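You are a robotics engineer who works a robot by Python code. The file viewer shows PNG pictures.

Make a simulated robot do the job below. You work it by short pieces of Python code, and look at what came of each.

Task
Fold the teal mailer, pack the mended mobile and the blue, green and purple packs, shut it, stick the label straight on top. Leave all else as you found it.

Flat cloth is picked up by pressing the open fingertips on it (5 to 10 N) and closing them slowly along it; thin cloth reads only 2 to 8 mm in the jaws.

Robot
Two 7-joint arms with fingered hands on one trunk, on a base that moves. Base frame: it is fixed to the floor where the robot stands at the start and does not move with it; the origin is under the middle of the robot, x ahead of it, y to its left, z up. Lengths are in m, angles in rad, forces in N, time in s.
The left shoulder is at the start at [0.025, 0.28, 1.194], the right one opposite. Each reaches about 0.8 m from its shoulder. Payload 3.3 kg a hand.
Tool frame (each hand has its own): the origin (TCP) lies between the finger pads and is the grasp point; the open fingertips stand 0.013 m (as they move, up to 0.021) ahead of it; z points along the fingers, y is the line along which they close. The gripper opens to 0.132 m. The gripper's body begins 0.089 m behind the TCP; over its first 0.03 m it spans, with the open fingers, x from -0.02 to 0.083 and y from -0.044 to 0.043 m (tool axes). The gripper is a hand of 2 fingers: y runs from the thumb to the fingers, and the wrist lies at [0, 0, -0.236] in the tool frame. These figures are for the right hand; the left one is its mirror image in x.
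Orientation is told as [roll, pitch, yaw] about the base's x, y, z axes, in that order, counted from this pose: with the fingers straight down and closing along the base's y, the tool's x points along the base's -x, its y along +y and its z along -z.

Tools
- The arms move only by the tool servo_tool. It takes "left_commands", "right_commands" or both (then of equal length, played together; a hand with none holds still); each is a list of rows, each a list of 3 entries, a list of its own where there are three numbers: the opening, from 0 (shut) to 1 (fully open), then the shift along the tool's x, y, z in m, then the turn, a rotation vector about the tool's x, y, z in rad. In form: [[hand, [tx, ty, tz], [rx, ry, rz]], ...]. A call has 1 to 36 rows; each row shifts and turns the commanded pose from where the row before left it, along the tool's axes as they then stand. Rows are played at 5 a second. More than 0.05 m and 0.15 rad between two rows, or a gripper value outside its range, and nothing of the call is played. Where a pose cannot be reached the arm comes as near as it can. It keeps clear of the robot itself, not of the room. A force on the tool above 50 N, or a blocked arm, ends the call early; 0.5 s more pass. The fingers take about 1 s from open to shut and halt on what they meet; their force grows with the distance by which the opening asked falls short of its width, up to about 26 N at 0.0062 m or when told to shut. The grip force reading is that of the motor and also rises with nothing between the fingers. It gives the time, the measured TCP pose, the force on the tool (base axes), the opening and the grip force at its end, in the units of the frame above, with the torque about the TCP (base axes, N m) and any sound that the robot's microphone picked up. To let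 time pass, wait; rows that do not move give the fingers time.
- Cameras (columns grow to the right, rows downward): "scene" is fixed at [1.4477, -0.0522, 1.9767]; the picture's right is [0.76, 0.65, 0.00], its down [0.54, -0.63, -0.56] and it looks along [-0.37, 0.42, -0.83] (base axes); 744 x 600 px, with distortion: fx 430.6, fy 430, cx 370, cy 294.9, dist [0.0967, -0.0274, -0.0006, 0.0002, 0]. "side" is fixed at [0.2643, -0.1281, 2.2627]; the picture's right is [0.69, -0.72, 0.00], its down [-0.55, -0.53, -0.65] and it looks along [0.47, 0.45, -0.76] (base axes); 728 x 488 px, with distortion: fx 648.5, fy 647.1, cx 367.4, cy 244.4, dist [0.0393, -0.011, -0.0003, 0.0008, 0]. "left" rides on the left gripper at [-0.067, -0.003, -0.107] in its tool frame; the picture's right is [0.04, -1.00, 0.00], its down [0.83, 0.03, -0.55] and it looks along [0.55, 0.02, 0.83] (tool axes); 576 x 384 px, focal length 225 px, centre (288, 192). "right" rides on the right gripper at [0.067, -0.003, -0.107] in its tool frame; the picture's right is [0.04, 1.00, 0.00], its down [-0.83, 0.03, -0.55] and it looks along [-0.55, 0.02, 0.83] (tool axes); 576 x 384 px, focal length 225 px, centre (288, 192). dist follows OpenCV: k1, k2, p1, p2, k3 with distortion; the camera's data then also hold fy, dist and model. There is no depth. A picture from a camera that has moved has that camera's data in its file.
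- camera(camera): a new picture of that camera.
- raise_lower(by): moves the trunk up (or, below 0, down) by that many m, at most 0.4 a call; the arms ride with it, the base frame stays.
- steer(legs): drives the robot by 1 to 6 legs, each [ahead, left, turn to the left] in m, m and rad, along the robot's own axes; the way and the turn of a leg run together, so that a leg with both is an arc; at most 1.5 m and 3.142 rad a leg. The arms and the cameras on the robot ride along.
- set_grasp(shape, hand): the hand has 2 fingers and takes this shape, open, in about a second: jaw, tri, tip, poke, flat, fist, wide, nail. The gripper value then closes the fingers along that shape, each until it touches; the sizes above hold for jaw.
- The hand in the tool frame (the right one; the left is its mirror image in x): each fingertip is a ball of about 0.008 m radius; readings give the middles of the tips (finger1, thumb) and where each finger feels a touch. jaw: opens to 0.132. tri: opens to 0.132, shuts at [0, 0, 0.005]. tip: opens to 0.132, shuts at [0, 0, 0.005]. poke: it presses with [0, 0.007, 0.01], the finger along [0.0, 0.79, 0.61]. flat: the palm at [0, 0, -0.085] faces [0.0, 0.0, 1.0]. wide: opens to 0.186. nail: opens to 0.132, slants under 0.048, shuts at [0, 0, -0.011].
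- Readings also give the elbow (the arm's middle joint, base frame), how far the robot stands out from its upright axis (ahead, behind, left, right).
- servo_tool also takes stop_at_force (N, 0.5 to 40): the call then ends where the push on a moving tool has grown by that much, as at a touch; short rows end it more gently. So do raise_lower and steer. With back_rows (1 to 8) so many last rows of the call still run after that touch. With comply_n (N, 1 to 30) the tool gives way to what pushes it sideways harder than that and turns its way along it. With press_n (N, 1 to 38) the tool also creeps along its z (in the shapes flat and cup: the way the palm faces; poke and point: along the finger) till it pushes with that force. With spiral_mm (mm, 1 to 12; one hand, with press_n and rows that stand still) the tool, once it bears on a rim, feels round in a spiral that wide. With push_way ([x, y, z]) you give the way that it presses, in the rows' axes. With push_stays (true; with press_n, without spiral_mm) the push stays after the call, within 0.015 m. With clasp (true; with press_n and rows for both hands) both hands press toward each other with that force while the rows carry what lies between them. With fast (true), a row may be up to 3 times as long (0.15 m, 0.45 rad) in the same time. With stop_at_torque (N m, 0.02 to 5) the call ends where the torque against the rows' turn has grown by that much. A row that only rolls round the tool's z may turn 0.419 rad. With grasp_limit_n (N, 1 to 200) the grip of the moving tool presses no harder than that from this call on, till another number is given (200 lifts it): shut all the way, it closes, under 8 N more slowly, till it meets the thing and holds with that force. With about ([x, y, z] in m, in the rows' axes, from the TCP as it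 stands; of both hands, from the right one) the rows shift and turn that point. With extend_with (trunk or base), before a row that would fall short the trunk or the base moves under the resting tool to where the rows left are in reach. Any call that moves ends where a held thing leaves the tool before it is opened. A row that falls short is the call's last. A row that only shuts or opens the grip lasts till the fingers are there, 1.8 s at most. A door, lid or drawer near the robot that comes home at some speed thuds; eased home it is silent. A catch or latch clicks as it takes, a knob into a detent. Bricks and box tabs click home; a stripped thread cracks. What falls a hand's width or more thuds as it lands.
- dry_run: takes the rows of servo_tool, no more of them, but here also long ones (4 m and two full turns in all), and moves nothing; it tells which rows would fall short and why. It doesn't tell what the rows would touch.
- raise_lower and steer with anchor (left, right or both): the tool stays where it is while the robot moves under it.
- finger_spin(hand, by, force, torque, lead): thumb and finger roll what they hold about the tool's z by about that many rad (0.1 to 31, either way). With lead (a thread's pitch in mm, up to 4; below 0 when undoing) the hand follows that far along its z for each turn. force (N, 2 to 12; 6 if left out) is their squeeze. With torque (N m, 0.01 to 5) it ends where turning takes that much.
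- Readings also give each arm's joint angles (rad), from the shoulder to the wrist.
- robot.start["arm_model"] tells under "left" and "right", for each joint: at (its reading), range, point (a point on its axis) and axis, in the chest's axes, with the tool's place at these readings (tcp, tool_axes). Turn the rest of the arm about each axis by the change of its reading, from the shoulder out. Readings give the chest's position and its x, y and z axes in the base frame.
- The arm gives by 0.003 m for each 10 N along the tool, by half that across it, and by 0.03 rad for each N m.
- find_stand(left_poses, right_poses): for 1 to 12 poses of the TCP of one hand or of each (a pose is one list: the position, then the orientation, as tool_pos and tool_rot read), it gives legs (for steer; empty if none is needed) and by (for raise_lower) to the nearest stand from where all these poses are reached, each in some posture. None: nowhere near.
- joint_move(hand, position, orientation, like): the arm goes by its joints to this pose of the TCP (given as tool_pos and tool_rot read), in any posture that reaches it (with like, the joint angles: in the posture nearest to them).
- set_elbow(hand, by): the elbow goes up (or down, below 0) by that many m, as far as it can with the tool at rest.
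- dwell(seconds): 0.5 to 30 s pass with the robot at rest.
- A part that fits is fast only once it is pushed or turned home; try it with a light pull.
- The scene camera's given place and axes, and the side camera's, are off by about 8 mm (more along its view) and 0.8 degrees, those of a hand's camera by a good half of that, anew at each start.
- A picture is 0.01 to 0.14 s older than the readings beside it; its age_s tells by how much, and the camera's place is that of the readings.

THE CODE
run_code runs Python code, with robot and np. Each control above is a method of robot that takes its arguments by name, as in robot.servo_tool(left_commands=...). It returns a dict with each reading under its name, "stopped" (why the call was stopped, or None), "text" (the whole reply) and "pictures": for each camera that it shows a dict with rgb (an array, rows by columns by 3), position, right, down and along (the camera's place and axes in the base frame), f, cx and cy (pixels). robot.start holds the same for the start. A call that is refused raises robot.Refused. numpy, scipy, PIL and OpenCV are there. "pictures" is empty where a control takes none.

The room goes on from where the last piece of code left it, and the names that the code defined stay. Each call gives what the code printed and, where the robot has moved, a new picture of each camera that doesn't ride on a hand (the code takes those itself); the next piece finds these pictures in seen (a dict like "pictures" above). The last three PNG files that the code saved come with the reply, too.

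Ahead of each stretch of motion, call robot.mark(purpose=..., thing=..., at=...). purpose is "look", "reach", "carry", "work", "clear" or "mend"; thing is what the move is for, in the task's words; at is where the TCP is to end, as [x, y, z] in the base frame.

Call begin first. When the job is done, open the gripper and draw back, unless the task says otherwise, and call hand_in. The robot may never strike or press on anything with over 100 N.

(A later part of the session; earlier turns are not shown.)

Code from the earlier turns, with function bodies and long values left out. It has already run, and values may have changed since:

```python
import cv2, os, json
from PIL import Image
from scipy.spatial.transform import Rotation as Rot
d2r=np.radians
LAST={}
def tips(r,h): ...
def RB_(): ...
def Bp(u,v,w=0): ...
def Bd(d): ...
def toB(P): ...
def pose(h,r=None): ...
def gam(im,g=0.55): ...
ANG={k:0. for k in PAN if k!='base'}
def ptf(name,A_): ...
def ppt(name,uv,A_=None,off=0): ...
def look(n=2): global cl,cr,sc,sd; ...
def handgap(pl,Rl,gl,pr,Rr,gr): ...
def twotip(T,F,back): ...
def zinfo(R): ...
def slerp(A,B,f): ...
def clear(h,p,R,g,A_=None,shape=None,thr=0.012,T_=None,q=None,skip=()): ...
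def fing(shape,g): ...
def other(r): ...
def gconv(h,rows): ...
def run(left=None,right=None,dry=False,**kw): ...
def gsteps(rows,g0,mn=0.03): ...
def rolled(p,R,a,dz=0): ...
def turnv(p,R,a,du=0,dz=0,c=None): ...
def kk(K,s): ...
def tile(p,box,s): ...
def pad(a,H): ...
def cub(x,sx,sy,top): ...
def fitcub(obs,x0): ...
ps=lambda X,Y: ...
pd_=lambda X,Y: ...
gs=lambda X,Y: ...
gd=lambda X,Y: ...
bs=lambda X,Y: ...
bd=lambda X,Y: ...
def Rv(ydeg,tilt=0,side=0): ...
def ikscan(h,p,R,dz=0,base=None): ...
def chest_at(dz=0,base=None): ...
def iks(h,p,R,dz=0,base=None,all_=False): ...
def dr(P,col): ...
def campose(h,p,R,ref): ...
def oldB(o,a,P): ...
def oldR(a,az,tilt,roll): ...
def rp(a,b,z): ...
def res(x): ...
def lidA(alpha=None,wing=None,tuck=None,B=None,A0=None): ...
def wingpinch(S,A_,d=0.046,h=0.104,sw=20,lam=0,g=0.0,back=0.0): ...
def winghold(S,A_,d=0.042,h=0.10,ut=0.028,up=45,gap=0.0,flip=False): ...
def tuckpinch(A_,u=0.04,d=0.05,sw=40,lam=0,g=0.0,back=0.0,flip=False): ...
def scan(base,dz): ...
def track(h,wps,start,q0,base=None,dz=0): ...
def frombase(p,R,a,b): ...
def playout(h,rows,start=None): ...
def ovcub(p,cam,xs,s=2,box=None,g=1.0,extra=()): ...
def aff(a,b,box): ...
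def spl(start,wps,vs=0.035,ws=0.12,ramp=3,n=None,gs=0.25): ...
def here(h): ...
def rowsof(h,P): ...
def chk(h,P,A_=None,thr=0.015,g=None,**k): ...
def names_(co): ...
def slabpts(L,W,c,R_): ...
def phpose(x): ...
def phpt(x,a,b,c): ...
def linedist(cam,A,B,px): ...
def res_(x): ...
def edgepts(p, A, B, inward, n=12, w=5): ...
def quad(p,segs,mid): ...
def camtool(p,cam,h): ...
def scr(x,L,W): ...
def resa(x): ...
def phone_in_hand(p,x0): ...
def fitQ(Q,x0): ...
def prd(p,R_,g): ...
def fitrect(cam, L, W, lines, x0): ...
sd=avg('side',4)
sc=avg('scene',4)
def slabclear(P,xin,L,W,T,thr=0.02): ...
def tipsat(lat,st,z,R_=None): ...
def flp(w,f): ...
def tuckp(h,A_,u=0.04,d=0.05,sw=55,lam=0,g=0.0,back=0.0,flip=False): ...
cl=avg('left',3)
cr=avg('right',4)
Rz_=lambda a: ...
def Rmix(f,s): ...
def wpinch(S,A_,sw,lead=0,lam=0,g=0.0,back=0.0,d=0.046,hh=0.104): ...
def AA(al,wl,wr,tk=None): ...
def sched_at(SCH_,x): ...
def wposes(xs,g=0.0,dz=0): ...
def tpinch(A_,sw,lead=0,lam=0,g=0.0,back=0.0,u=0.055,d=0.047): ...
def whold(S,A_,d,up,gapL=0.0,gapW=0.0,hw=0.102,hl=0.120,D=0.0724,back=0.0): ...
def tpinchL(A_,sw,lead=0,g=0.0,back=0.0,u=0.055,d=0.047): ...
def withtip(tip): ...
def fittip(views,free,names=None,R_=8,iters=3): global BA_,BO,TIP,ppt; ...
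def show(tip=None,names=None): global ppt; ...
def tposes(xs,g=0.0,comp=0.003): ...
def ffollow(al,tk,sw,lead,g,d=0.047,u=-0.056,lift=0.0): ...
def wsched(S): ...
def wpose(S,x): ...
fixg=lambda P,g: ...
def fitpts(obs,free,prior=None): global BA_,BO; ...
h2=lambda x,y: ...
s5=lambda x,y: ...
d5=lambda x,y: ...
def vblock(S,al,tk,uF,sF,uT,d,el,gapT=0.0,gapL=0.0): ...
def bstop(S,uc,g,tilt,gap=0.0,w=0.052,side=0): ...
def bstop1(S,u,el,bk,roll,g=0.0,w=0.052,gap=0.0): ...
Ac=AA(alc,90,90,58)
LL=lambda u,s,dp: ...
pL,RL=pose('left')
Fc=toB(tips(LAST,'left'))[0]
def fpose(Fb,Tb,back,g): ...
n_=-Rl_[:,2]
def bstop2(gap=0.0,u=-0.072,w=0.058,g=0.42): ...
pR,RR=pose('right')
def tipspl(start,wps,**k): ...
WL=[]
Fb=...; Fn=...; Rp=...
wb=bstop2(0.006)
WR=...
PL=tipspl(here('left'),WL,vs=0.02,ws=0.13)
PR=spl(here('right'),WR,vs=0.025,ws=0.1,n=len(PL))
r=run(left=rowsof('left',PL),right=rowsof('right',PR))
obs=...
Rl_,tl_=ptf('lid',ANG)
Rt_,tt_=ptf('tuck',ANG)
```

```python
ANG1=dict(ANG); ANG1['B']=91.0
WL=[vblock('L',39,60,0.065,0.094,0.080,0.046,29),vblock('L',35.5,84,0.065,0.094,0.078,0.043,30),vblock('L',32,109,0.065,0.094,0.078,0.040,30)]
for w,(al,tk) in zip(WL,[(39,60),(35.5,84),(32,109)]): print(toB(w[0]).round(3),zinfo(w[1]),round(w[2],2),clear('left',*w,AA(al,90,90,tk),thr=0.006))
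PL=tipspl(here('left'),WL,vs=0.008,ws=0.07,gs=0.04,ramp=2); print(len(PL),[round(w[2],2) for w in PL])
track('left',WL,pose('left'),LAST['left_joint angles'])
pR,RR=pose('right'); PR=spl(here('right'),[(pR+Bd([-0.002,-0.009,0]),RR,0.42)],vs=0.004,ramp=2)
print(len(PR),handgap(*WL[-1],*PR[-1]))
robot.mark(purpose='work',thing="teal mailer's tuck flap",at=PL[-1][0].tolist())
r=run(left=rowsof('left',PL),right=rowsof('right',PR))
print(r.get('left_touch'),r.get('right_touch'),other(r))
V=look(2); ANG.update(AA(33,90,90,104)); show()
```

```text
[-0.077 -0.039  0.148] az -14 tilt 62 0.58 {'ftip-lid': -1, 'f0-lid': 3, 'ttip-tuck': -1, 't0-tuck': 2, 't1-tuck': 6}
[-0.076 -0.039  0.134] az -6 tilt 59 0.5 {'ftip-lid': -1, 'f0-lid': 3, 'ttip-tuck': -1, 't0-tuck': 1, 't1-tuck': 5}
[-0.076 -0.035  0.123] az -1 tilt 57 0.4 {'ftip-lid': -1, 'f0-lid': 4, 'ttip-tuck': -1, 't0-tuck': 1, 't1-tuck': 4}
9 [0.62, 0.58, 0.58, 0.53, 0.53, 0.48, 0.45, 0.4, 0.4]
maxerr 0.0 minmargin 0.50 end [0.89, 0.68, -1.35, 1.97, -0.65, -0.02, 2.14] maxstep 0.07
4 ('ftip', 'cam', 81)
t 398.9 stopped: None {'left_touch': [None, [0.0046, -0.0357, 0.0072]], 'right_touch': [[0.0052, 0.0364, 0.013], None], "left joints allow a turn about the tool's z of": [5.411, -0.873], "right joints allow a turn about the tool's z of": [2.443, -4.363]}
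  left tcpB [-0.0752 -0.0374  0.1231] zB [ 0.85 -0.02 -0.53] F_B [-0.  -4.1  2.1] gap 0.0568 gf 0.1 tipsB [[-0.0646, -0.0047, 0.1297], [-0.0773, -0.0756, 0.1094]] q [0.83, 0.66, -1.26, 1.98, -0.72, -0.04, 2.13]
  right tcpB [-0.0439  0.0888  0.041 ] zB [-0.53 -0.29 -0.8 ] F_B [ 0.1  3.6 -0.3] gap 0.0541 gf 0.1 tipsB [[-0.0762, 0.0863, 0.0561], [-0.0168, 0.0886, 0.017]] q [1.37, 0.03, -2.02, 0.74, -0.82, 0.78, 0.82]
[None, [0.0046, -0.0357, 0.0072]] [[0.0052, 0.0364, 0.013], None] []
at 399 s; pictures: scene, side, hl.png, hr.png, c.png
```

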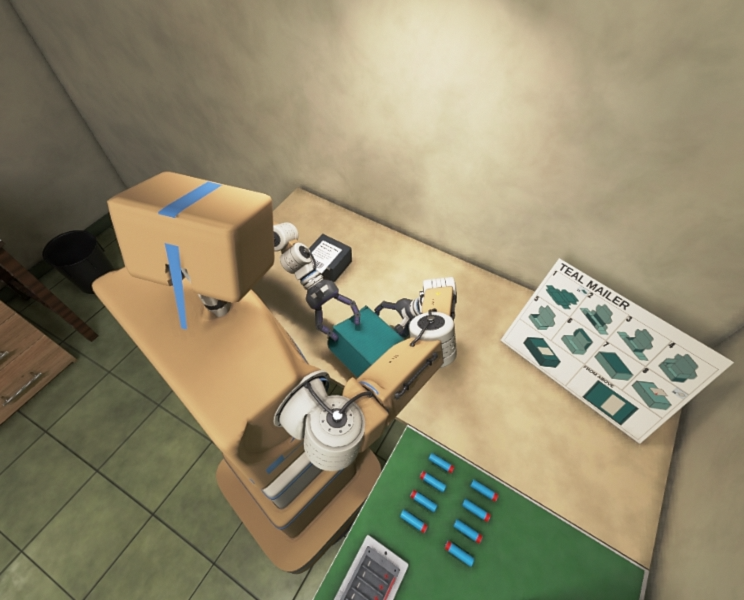

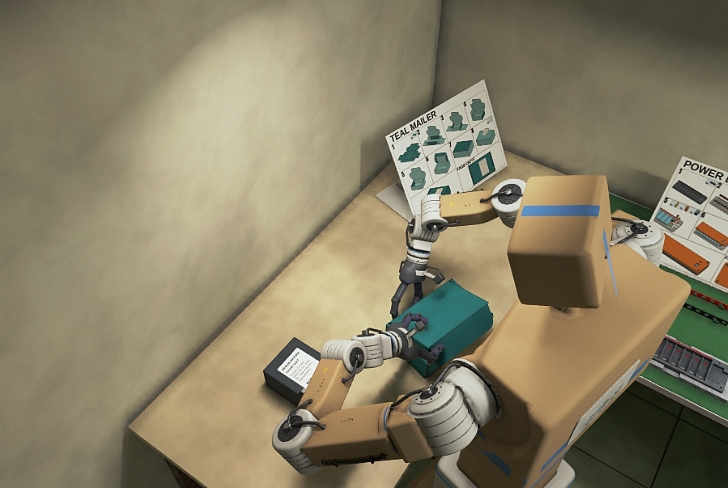

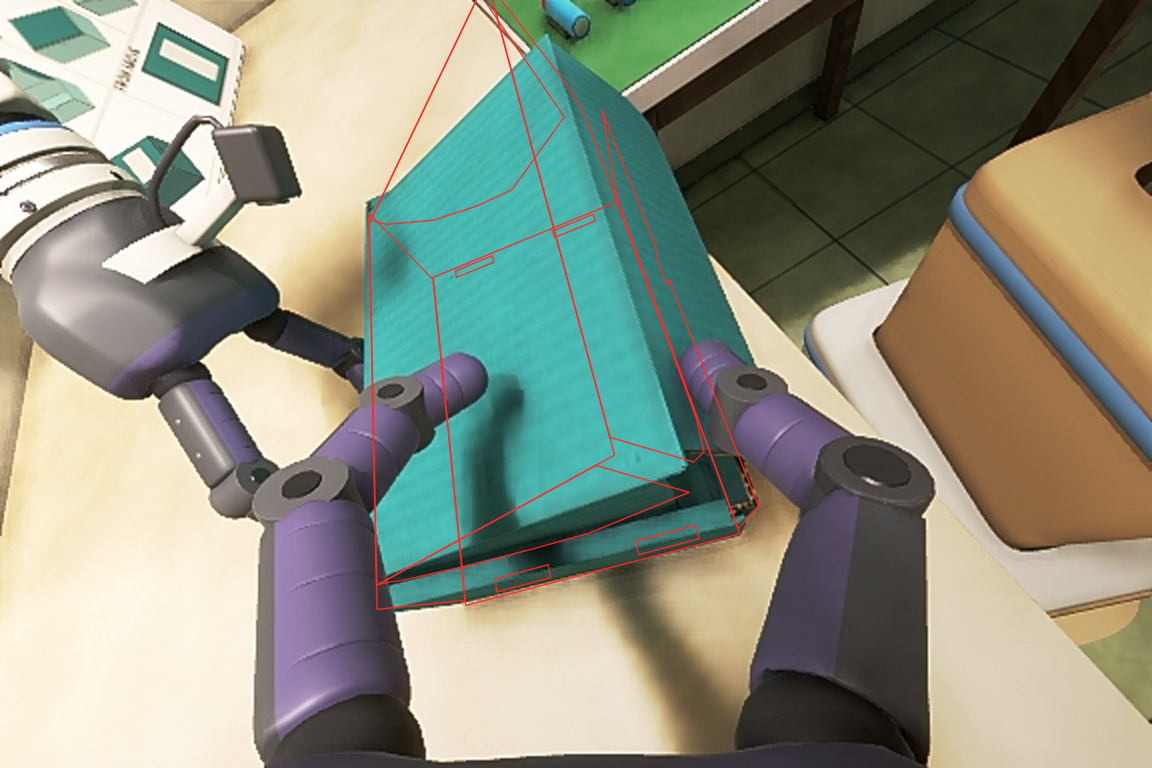

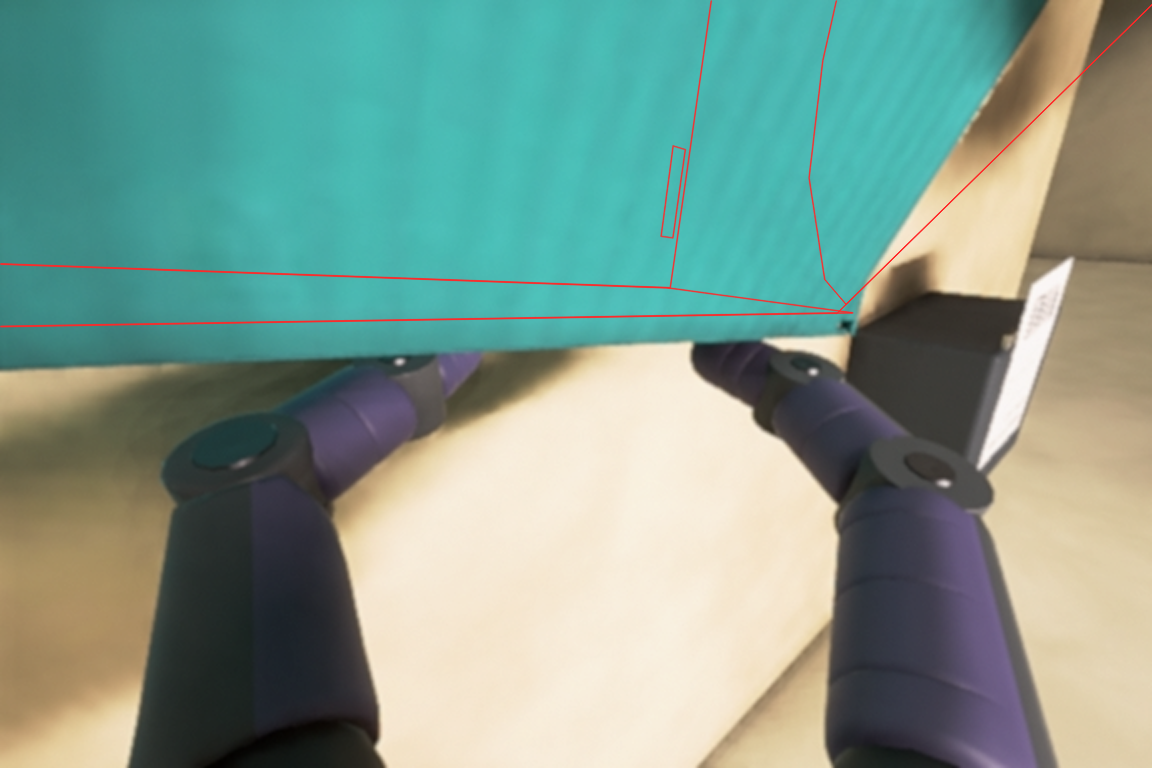

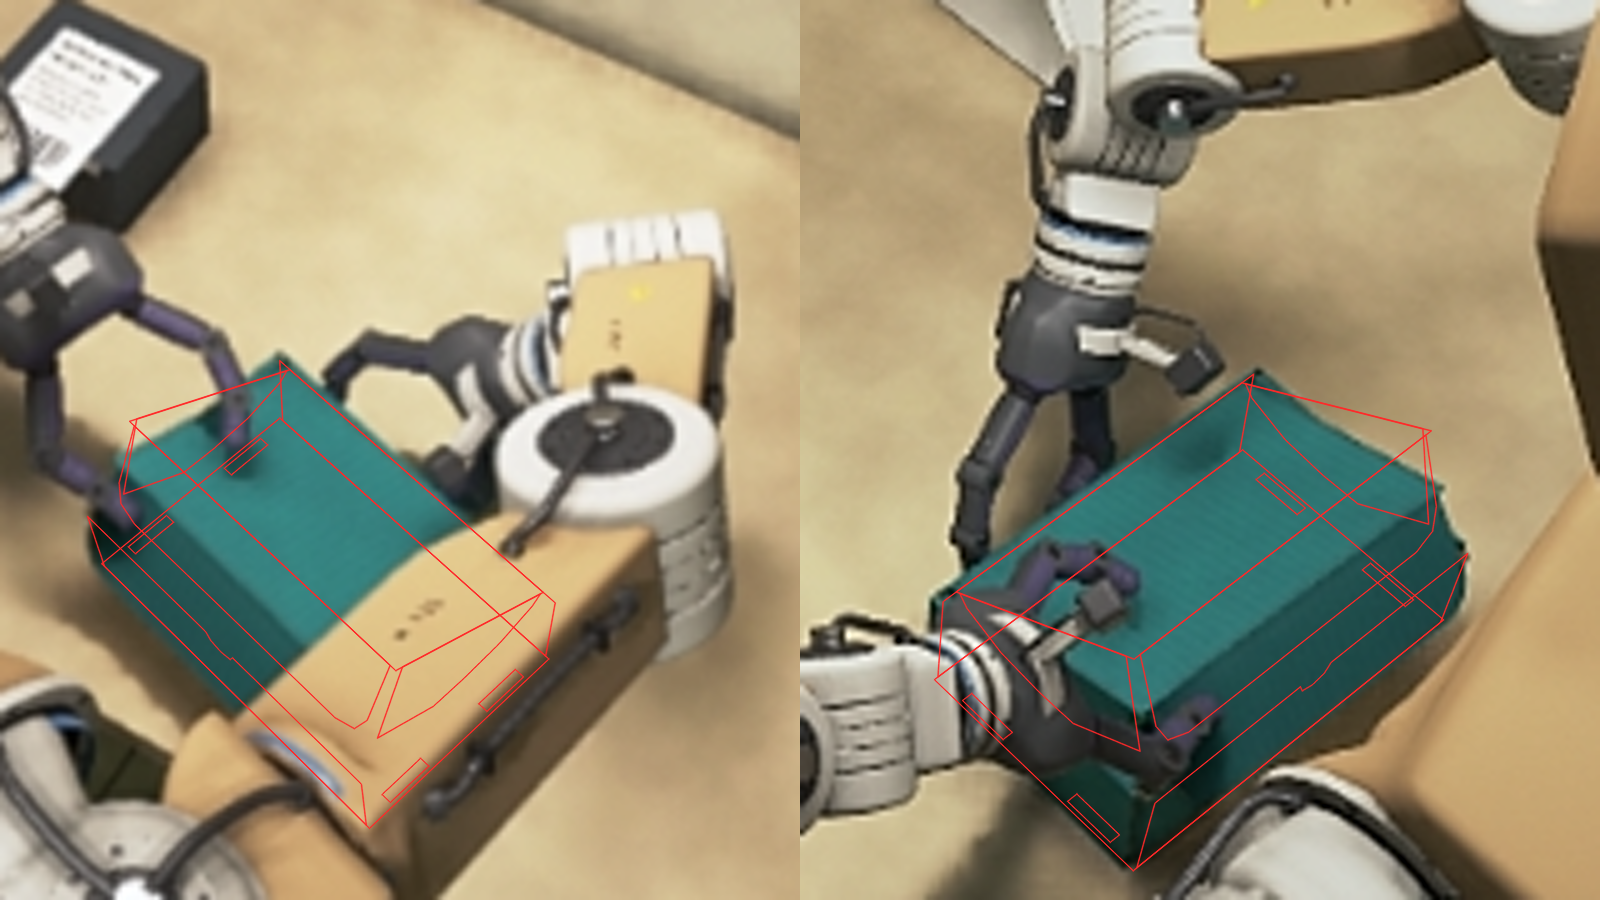

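```python
def zc(p,box,s,g=0.7):
    im=cv2.resize(p['rgb'][box[1]:box[3],box[0]:box[2]],None,fx=s,fy=s,interpolation=cv2.INTER_CUBIC); return gam(im,g)
V=look(4)
Image.fromarray(zc(cl,(250,0,450,300),4)).save('a.png')
Image.fromarray(np.hstack([zc(sc,(315,290,395,400),8),zc(sd,(410,270,505,380),8)])).save('b.png')
```

```text
at 399 s; pictures: a.png, b.png
```

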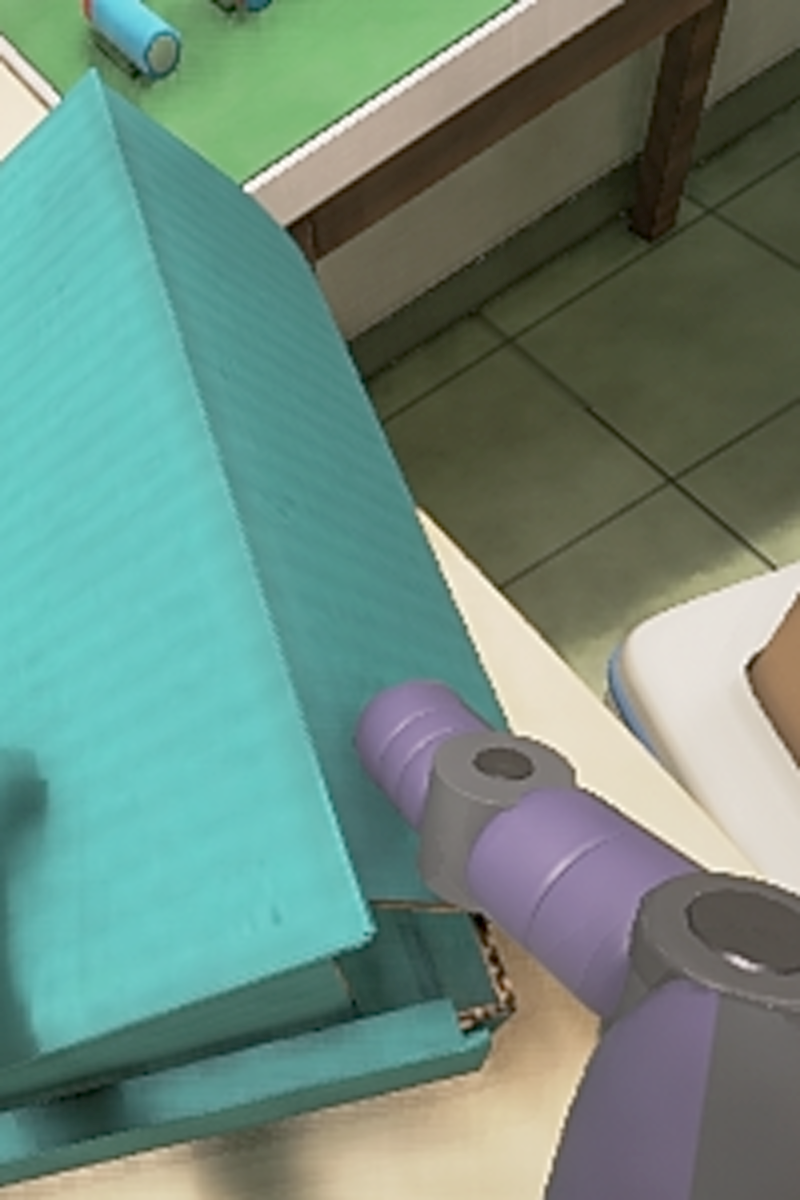

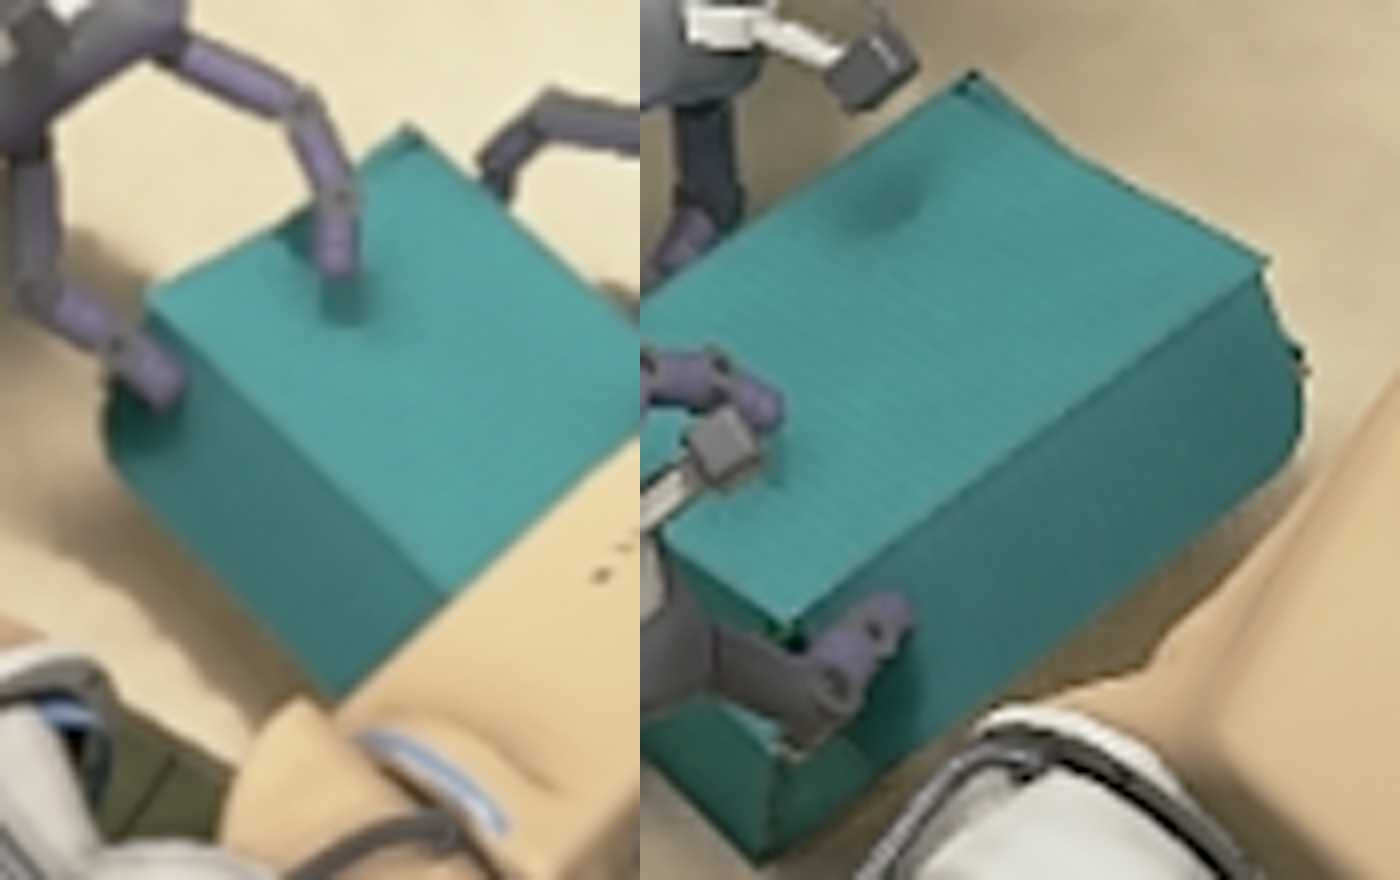

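```python
a4=lambda x,y:np.array([(x+.5)/4-.5+250,(y+.5)/4-.5]); s8=lambda x,y:np.array([(x+.5)/8-.5+315,(y+.5)/8-.5+290]); d8=lambda x,y:np.array([(x-640+.5)/8-.5+410,(y+.5)/8-.5+270])
ANG.update(AA(18,90,90,72))
obs=[(cl,'left','lid',(-0.103,0.289),-0.0015,a4(372,935),.5),(cl,'left','F',(-0.112,-0.1435),-0.001,a4(510,1008),.5),(cl,'left','base',(-0.1162,-0.0745),-0.001,a4(485,1066),.3),(cl,'left','lid',(0.103,0.289),-0.0015,a4(95,68),.5),(cl,'left','B',(0.112,0.145),-0.001,h2(368,200),.5),
(cl,'left','tuck',(0.099,0.336),-0.0015,a4(250,190),.3),(cl,'left','tuck',(0.081,0.351),-0.0015,a4(312,270),.3),
(cr,'right','B',(-0.112,0.145),-0.0017,h2(850,333),.5),
(sd,'side','lid',(0.103,0.289),-0.001,d8(1268,258),1),(sd,'side','B',(0.112,0.145),-0.001,d8(975,72),1),(sd,'side','lid',(-0.103,0.289),-0.001,d8(790,622),1),(sd,'side','base',(-0.1162,-0.0745),-0.001,d8(762,866),1),(sd,'side','tuck',(0.081,0.351),-0.001,d8(1285,462),1),(sc,'scene','B',(-0.112,0.145),-0.001,s8(408,122),1),(sc,'scene','lid',(-0.103,0.289),-0.001,s8(146,294),1),(sc,'scene','tuck',(-0.081,0.351),-0.001,s8(115,470),1)]
fitpts(obs,['x','y','yaw','B','lid','tuck'])
def locs():
    Rl_,tl_=ptf('lid',ANG); Rt_,tt_=ptf('tuck',ANG)
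    for h in('left','right'):
        T_=toB(tips(LAST,h)); print(h,T_.round(4).tolist(),'lid',((T_-tl_)@Rl_-[0,0.145,0]).round(4).tolist(),'tuck',((T_-tt_)@Rt_-[0,0.289,0]).round(4).tolist())
    print('tuck tip',ppt('tuck',(0,0.351)).round(4),'lid end',ppt('lid',(0,0.289)).round(4),'wall top',ppt('F',(0,-0.1435)).round(4))
locs(); show()
```

```text
[[-0.6, 0.1], [0.2, 1.3], [-0.7, 0.9], [-0.0, 0.7], [0.2, 2.5], [0.0, 0.2], [-0.3, -0.4], [-1.2, -1.4], [0.7, -0.1], [-0.6, 0.5], [0.7, -0.7], [0.2, 1.0], [0.3, -0.1], [1.2, 1.6], [-0.1, 0.6], [0.4, 0.2]]
[1.081  0.3918 0.821 ] -6.27 {'B': np.float64(90.8), 'lid': np.float64(69.9), 'tuck': np.float64(75.0)} alpha 19.4
left [[-0.0653, -0.0061, 0.1297], [-0.0768, -0.0772, 0.1094]] lid [[-0.0653, 0.0941, -0.0291], [-0.0768, 0.1545, 0.0136]] tuck [[-0.0653, -0.0411, 0.0406], [-0.0768, 0.0158, -0.0066]]
right [[-0.0785, 0.0847, 0.0561], [-0.0191, 0.088, 0.017]] lid [[-0.0785, -0.0159, 0.0102], [-0.0191, -0.032, 0.046]] tuck [[-0.0785, -0.0316, 0.1571], [-0.0191, -0.0012, 0.1819]]
tuck tip [[ 0.     -0.0978  0.0676]] lid end [[ 0.     -0.0628  0.1187]] wall top [[ 0.     -0.0795  0.0693]]
at 399 s; pictures: hl.png, hr.png, c.png
```

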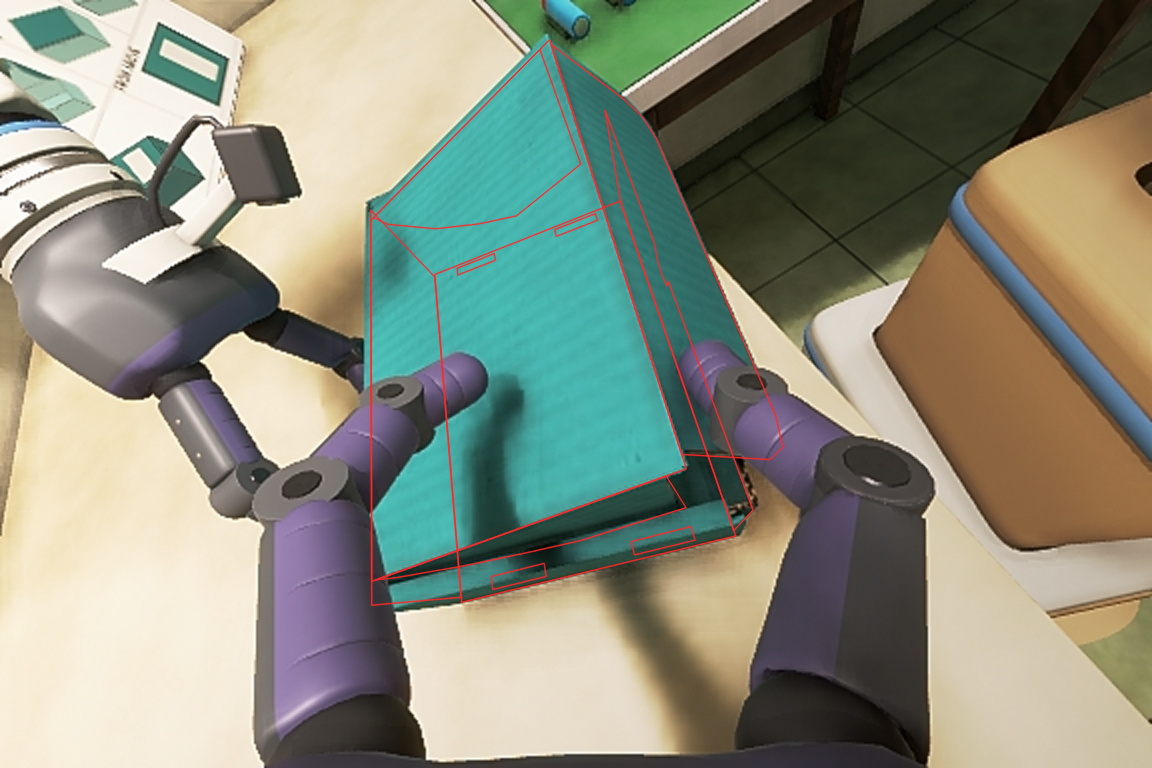

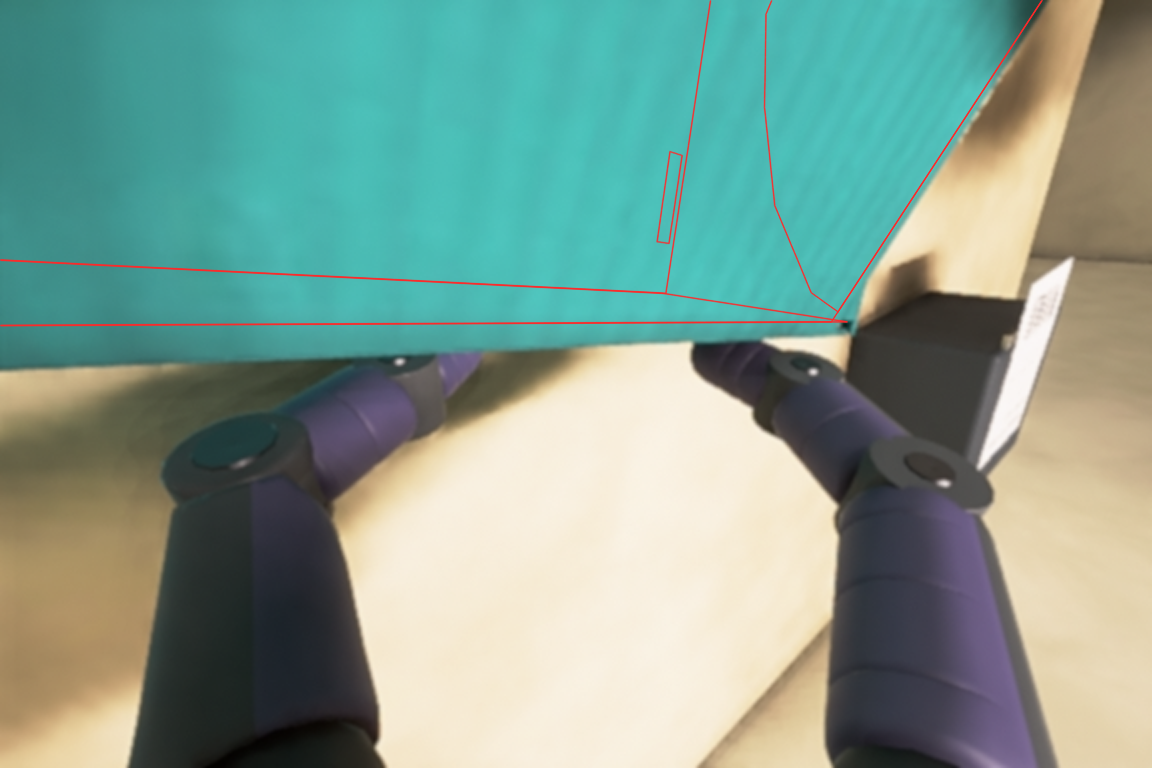

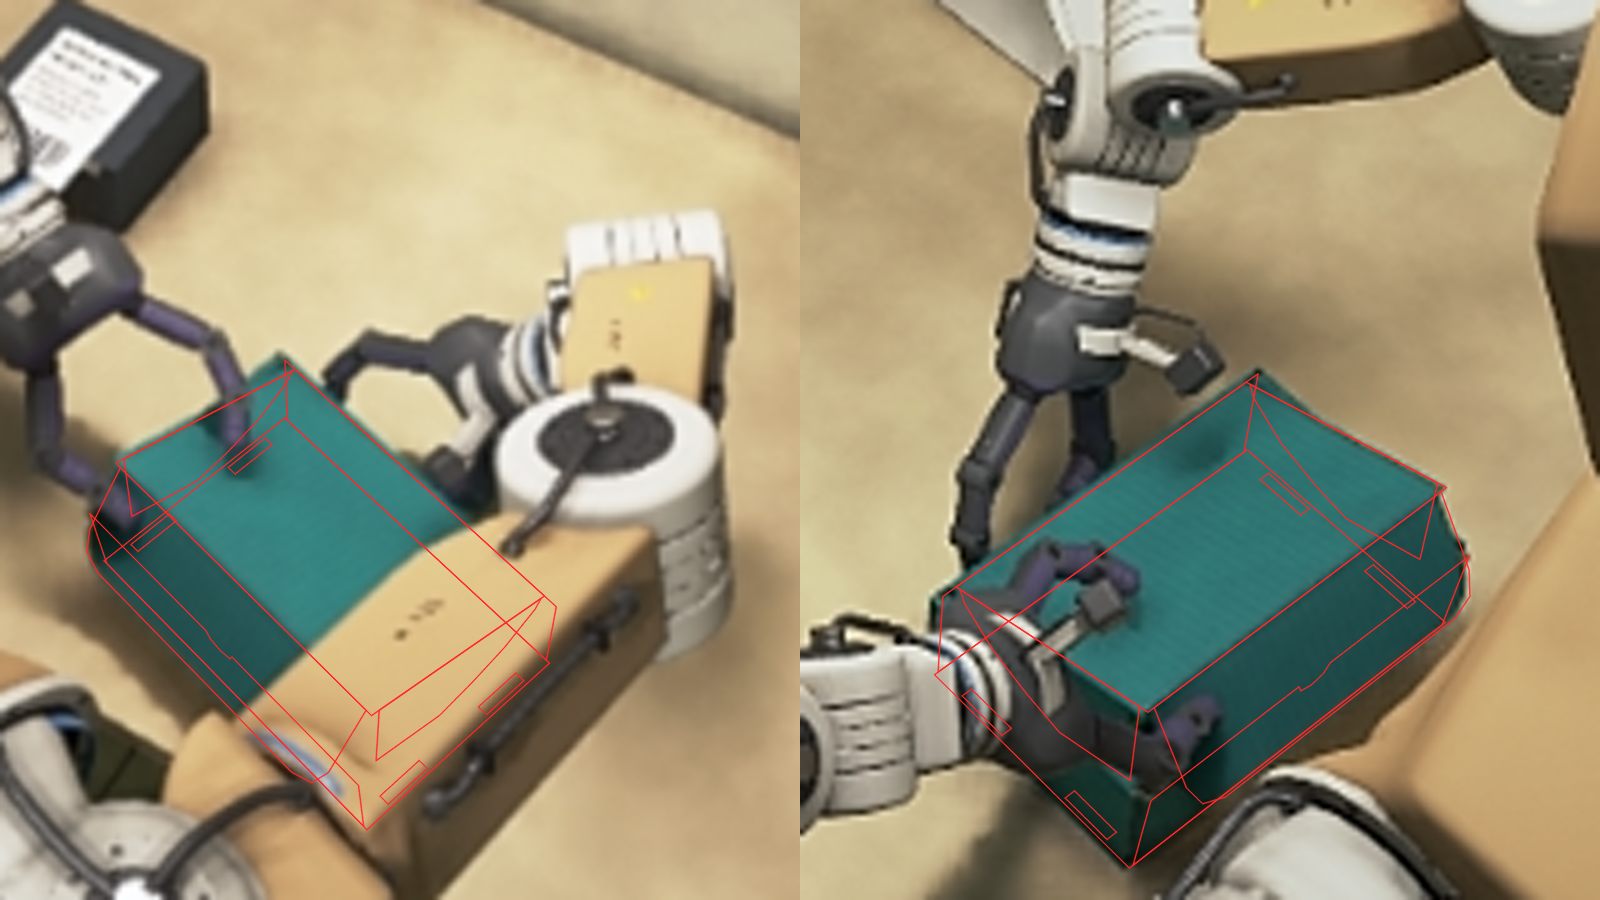

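```python
for g in(0.4,0.6,0.7,0.8,0.9,1.0): print(g,fing('jaw',g).round(4).tolist())
ANG1=dict(ANG)
def bar(Tb,al,sF,uF,el):
    A_=AA(al,90,90,80); F_=ppt('lid',(uF,0.145+sF),A_,-0.0095)[0]; T_=np.array(Tb,float)
    y=(F_-T_)/np.linalg.norm(F_-T_); o=np.array([0,-y[2],y[1]]); o/=np.linalg.norm(o)
    return twotip(T_,F_,np.array([-np.cos(d2r(el)),0,0])+o*np.sin(d2r(el)))
for el in(50,60,70):
  for uT,uF in((-0.05,-0.04),(-0.055,-0.02)):
    print('el',el,uT,uF)
    for Tb,al,sF in[((uT,-0.114,0.100),33,0.062),((uT,-0.077,0.083),33,0.062),((uT,-0.077,0.083),20,0.062)]:
        w=bar(Tb,al,sF,uF,el); F_=fing('jaw',w[2]); Rb=RB_().T@w[1]; J=[toB(w[0])+Rb@np.array([0,-y,z]) for y,z in F_]
        print('  ',zinfo(w[1]),round(w[2],2),iks('left',w[0],w[1]),'lean',[round(np.degrees(np.arctan2(-(b-a)[1],(b-a)[2]))) for a,b in zip(J[:2],J[1:3])],np.round(J[1],3),np.round(J[2],3),handgap(*w,*here('right')))
```

```text
0.4 [[0.0349, 0.005], [0.0398, -0.0149], [0.049, -0.0456], [0.033, -0.092]]
0.6 [[0.0481, 0.005], [0.0492, -0.0158], [0.0532, -0.0472], [0.033, -0.092]]
0.7 [[0.0547, 0.005], [0.0539, -0.0161], [0.0548, -0.0475], [0.033, -0.092]]
0.8 [[0.0613, 0.005], [0.0586, -0.0163], [0.0562, -0.0476], [0.033, -0.092]]
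0.9 [[0.0679, 0.005], [0.0633, -0.0165], [0.0572, -0.0475], [0.033, -0.092]]
1.0 [[0.0745, 0.005], [0.068, -0.0165], [0.058, -0.047], [0.033, -0.092]]
el 50 -0.05 -0.04
   az 2 tilt 39 0.94 ('m0.31', [1.03, 0.41, -1.33, 1.98, -1.04, -0.35, 2.7]) lean [-16, -16] [-0.063 -0.109  0.117] [-0.083 -0.102  0.141] ('ftip', 'cam', 50)
   az 13 tilt 41 0.69 ('m0.48', [1.02, 0.43, -1.41, 2.02, -0.9, -0.5, 2.52]) lean [10, 15] [-0.063 -0.08   0.099] [-0.084 -0.086  0.122] ('ftip', 'cam', 50)
   az 7 tilt 39 0.61 ('m0.47', [0.97, 0.41, -1.32, 1.95, -1.0, -0.41, 2.53]) lean [9, 15] [-0.063 -0.08   0.099] [-0.084 -0.086  0.122] ('ftip', 'cam', 58)
el 50 -0.055 -0.02
   az -7 tilt 38 0.97 ('m0.42', [1.16, 0.35, -1.43, 1.86, -1.02, -0.17, 2.59]) lean [-23, -24] [-0.067 -0.107  0.117] [-0.083 -0.096  0.142] ('ftip', 'cam', 34)
   az 2 tilt 36 0.73 ('m0.54', [1.23, 0.34, -1.56, 1.89, -0.9, -0.28, 2.47]) lean [-2, 2] [-0.067 -0.076  0.1  ] [-0.086 -0.077  0.126] ('ftip', 'cam', 34)
   az -5 tilt 35 0.65 ('m0.54', [1.25, 0.31, -1.58, 1.8, -0.92, -0.14, 2.46]) lean [-4, 1] [-0.067 -0.076  0.1  ] [-0.086 -0.076  0.125] ('f0', 'cam', 44)
el 60 -0.05 -0.04
   az 4 tilt 29 0.94 ('m0.05', [1.2, 0.26, -1.44, 1.96, -1.19, -0.37, 2.95]) lean [-13, -13] [-0.06  -0.11   0.119] [-0.075 -0.103  0.146] ('ftip', 'cam', 50)
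   az 21 tilt 32 0.69 ('m0.20', [0.12, -0.2, -0.78, 2.03, 0.83, -1.8, -0.18]) lean [11, 16] [-0.06  -0.081  0.101] [-0.076 -0.088  0.127] ('ftip', 'cam', 50)
   az 12 tilt 30 0.61 ('m0.17', [1.18, 0.26, -1.48, 1.94, -1.13, -0.47, 2.83]) lean [10, 15] [-0.06  -0.08   0.101] [-0.076 -0.087  0.127] ('ftip', 'cam', 58)
el 60 -0.055 -0.02
   az -4 tilt 28 0.97 ('m0.20', [1.32, 0.21, -1.55, 1.86, -1.1, -0.21, 2.8]) lean [-19, -19] [-0.064 -0.107  0.119] [-0.076 -0.098  0.147] ('ftip', 'cam', 34)
   az 12 tilt 27 0.73 ('m0.30', [1.33, 0.19, -1.61, 1.89, -1.07, -0.38, 2.7]) lean [3, 7] [-0.064 -0.078  0.102] [-0.079 -0.081  0.13 ] ('ftip', 'cam', 34)
   az 0 tilt 26 0.65 ('m0.35', [1.34, 0.18, -1.62, 1.81, -1.06, -0.24, 2.66]) lean [1, 5] [-0.064 -0.077  0.102] [-0.079 -0.08   0.129] ('f1', 'cam', 42)
el 70 -0.05 -0.04
   az 10 tilt 20 0.94 ('m0.13', [1.89, -0.08, -2.18, 1.95, -0.58, -0.11, -2.87]) lean [-11, -11] [-0.057 -0.11   0.121] [-0.067 -0.104  0.15 ] ('ftip', 'cam', 50)
   az 34 tilt 24 0.69 ('m0.18', [0.11, -0.22, -0.72, 2.01, 0.07, -1.83, 0.49]) lean [12, 17] [-0.057 -0.081  0.102] [-0.068 -0.09   0.131] ('ftip', 'cam', 50)
   az 22 tilt 21 0.61 ('m0.12', [0.13, -0.26, -0.69, 1.96, 0.17, -1.89, 0.38]) lean [11, 16] [-0.057 -0.081  0.102] [-0.068 -0.089  0.131] ('f1', 'cam', 57)
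el 70 -0.055 -0.02
   az 0 tilt 18 0.97 ('m0.03', [1.42, 0.05, -1.6, 1.8, -1.23, -0.21, 2.97]) lean [-15, -16] [-0.061 -0.108  0.121] [-0.068 -0.1    0.151] ('ftip', 'cam', 34)
   az 27 tilt 20 0.73 ('m0.11', [0.15, -0.29, -0.69, 1.93, 0.04, -1.89, 0.28]) lean [6, 10] [-0.061 -0.079  0.103] [-0.071 -0.084  0.133] ('f0', 'cam', 34)
   az 12 tilt 18 0.65 ('m0.15', [1.44, 0.02, -1.68, 1.77, -1.18, -0.26, 2.85]) lean [5, 9] [-0.061 -0.079  0.103] [-0.072 -0.083  0.132] ('f1', 'cam', 39)
at 399 s; pictures: none, as the robot has not moved
```

```python
from scipy.optimize import minimize
def dense(g):
    F_=fing('jaw',min(g,1.0)); C=[];rad=[];nm=[]
    for s_,sg in(('f',1),('t',-1)):
        for i,(r_,n) in enumerate(((0.008,14),(0.009,16),(0.0105,8))):
            for k in range(n):
                y,z=F_[i]+(F_[i+1]-F_[i])*k/n; C.append((0,sg*y,z)); rad.append(r_); nm.append(s_+str(i)+'.%d'%k)
    return np.array(C),np.array(rad),nm
HV,HW=0.073,0.071
def qs(P,x0,err=(0,0,0),kl=0.0043,rest=35,sub=6,verbose=True):
    x=np.array(x0,float); out=[]
    def dists(x,Cb,rad):
        a,t=d2r(x[0]),d2r(x[1]); el=np.array([-np.cos(a),np.sin(a)]); E=np.array([HV,HW])+0.144*el; an=np.pi-a+t; et=np.array([np.cos(an),np.sin(an)])
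        res=[]
        for o,e,Lm,um in((np.array([HV,HW]),el,0.144,0.103),(E,et,0.062,0.09)):
            q=Cb[:,1:]-o; s=q@e; n=q@np.array([e[1],-e[0]])
            res.append(np.sqrt((s-np.clip(s,0,Lm))**2+(n-0.00085)**2+np.maximum(np.abs(Cb[:,0])-um,0)**2)-0.00085-rad)
        return res,E+0.062*et
    for i,(w0,w1) in enumerate(zip(P[:-1],P[1:])):
        for f in np.arange(1,sub+1)/sub:
            p=w0[0]+(w1[0]-w0[0])*f; R_=slerp(w0[1],w1[1],f); g=w0[2]+(w1[2]-w0[2])*f
            C,rad,nm=dense(g); Cb=toB(p+C@R_.T)+err; ist=np.array([n[0]=='t' for n in nm])
            def U(x):
                (d1,d2_),tip=dists(x,Cb,rad); pen=sum(min(d[m].min(),0)**2 for d in(d1,d2_) for m in(ist,~ist))
                return (0.5*0.0043*(x[1]-59)**2+0.5*kl*(90-x[0]-rest)**2)*np.pi/180+0.5*2000*pen
            for it in range(3):
                s_=minimize(lambda y:U(y)*1e3,x,bounds=[(x[0]-2,x[0]+2),(x[1]-4,x[1]+4)],method='L-BFGS-B'); x=s_.x
        (d1,d2_),tip=dists(x,Cb,rad); out.append((x.copy(),tip))
        if verbose: print(i,x.round(1),'tip',tip.round(4),'lid',nm[d1.argmin()],round(d1.min()*1e3,1),'tuck',nm[d2_.argmin()],round(d2_.min()*1e3,1),'thumb',Cb[ist][0].round(3),round(g,2))
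    return out
def thspl(start,wps,**k):
    off=lambda g:np.array([0,-(0.009+0.066*g),0.005])
    tp=lambda w:(w[0]+w[1]@off(w[2]),w[1],w[2])
    P=spl(tp(start),[tp(w) for w in wps],**k); gs_=[x[0] for x in gsteps([[w[2],0,0] for w in P],start[2])]
    return [(w[0]-w[1]@off(g),w[1],g) for w,g in zip(P,gs_)]
M1=[bar((-0.066,-0.098,0.108),32,0.075,-0.052,38),bar((-0.052,-0.118,0.101),33,0.064,-0.041,48)]
P1=thspl(here('left'),M1,vs=0.012,ws=0.1,gs=0.12,ramp=2)
M2=[bar((-0.050,-0.108,0.090),33,0.062,-0.040,50),bar((-0.050,-0.092,0.084),33,0.062,-0.040,50),bar((-0.050,-0.077,0.083),31,0.062,-0.040,50)]
P2=thspl(P1[-1],M2,vs=0.008,ws=0.1,gs=0.06,ramp=2)
M3=[bar((-0.050,-0.077,0.083),19,0.064,-0.040,50)]
P3=thspl(P2[-1],M3,vs=0.008,ws=0.04,gs=0.06,ramp=2)
print(len(P1),len(P2),len(P3))
o_=qs([here('left')]+P1+P2+P3,(19.4,75))
```

```text
6 8 3
0 [15.9 62.8] tip [-0.1079  0.0652] lid t0.0 2.4 tuck t0.0 -1.2 thumb [-0.076 -0.077  0.111] 0.46
1 [22.5 71.5] tip [-0.1007  0.0792] lid f0.0 15.8 tuck t0.0 -0.9 thumb [-0.072 -0.085  0.11 ] 0.58
2 [27.7 74.2] tip [-0.0972  0.0929] lid f0.0 6.5 tuck t0.0 -0.7 thumb [-0.068 -0.095  0.109] 0.7
3 [33.2 73.6] tip [-0.0947  0.1096] lid f0.0 -0.6 tuck t0.6 -0.6 thumb [-0.062 -0.105  0.106] 0.81
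4 [33.6 66.6] tip [-0.099   0.1169] lid f0.0 -0.7 tuck t1.1 -0.4 thumb [-0.055 -0.114  0.103] 0.91
5 [33.5 63. ] tip [-0.1011  0.1199] lid f0.0 -0.7 tuck t1.4 -0.2 thumb [-0.052 -0.118  0.101] 0.96
6 [33.9 65.6] tip [-0.0993  0.1189] lid f0.0 -0.7 tuck t1.5 -0.3 thumb [-0.051 -0.116  0.098] 0.96
7 [33.2 69.9] tip [-0.0972  0.1127] lid f0.0 -0.7 tuck t1.4 -0.5 thumb [-0.05  -0.112  0.093] 0.93
8 [33.6 75.1] tip [-0.0934  0.1097] lid f0.0 -0.8 tuck t1.3 -0.7 thumb [-0.05  -0.106  0.089] 0.89
9 [33.9 80.7] tip [-0.089  0.106] lid f0.0 -1.3 tuck t1.2 -1.0 thumb [-0.05  -0.1    0.086] 0.85
10 [34.3 86.3] tip [-0.0842  0.1032] lid f0.0 -1.7 tuck t1.1 -1.3 thumb [-0.05  -0.093  0.084] 0.8
11 [33.  92.7] tip [-0.079  0.096] lid f0.0 -0.9 tuck t0.11 -1.3 thumb [-0.05  -0.086  0.083] 0.75
12 [ 30.8 100. ] tip [-0.0727  0.0868] lid f0.0 -1.9 tuck t0.2 -1.7 thumb [-0.05  -0.08   0.083] 0.67
13 [ 32.8 101.6] tip [-0.0705  0.0913] lid f0.0 -2.2 tuck t0.6 -1.7 thumb [-0.05  -0.077  0.083] 0.67
14 [ 31.2 103. ] tip [-0.0696  0.0867] lid f0.0 -1.8 tuck t0.2 -1.7 thumb [-0.05  -0.077  0.083] 0.67
15 [20.8 99.7] tip [-0.0735  0.0612] lid f0.0 -0.6 tuck t0.0 -2.1 thumb [-0.05  -0.077  0.083] 0.59
16 [19.4 98.9] tip [-0.0741  0.0579] lid f0.0 -0.6 tuck t0.0 -2.3 thumb [-0.05  -0.077  0.083] 0.59
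at 399 s; pictures: none, as the robot has not moved
```

```python
M1=[bar((-0.066,-0.098,0.108),32,0.075,-0.052,38),bar((-0.052,-0.115,0.100),33,0.064,-0.041,49)]
P1=thspl(here('left'),M1,vs=0.010,ws=0.1,gs=0.10,ramp=2); print(len(P1),[round(w[2],2) for w in P1])
track('left',M1,pose('left'),LAST['left_joint angles'])
robot.mark(purpose='mend',thing="teal mailer's tuck flap",at=P1[-1][0].tolist())
r=run(left=rowsof('left',P1))
print(r.get('left_touch'),r.get('right_touch'),other(r))
V=look(3); ANG.update(AA(33,90,90,65)); locs(); show()
```

```text
7 [0.45, 0.54, 0.64, 0.73, 0.82, 0.9, 0.94]
maxerr 0.0 minmargin 0.32 end [1.06, 0.43, -1.39, 2.0, -0.96, -0.33, 2.68] maxstep 0.14
t 400.8 stopped: None {'right_touch': [[0.0071, 0.0368, 0.0073], None], "left joints allow a turn about the tool's z of": [5.934, -0.349]}
  left tcpB [-0.0507 -0.0435  0.1102] zB [ 0.65  0.03 -0.76] F_B [ 0.6 -0.5  0. ] gap 0.1232 gf 0.0 tipsB [[-0.0421, 0.0266, 0.1136], [-0.0535, -0.1143, 0.099]] q [1.02, 0.42, -1.34, 2.01, -1.0, -0.36, 2.67]
None [[0.0071, 0.0368, 0.0073], None] []
left [[-0.0421, 0.0266, 0.1136], [-0.0535, -0.1143, 0.099]] lid [[-0.0421, 0.0622, -0.0104], [-0.0535, 0.1724, 0.0786]] tuck [[-0.0421, -0.044, 0.0697], [-0.0535, 0.0832, 0.0075]]
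right [[-0.0792, 0.0834, 0.0572], [-0.0195, 0.0878, 0.0165]] lid [[-0.0792, -0.0162, 0.0059], [-0.0195, -0.042, 0.0377]] tuck [[-0.0792, -0.0623, 0.1477], [-0.0195, -0.0445, 0.1845]]
tuck tip [[ 0.     -0.1003  0.1166]] lid end [[ 0.     -0.0477  0.1494]] wall top [[ 0.     -0.0795  0.0693]]
at 401 s; pictures: scene, side, hl.png, hr.png, c.png
```

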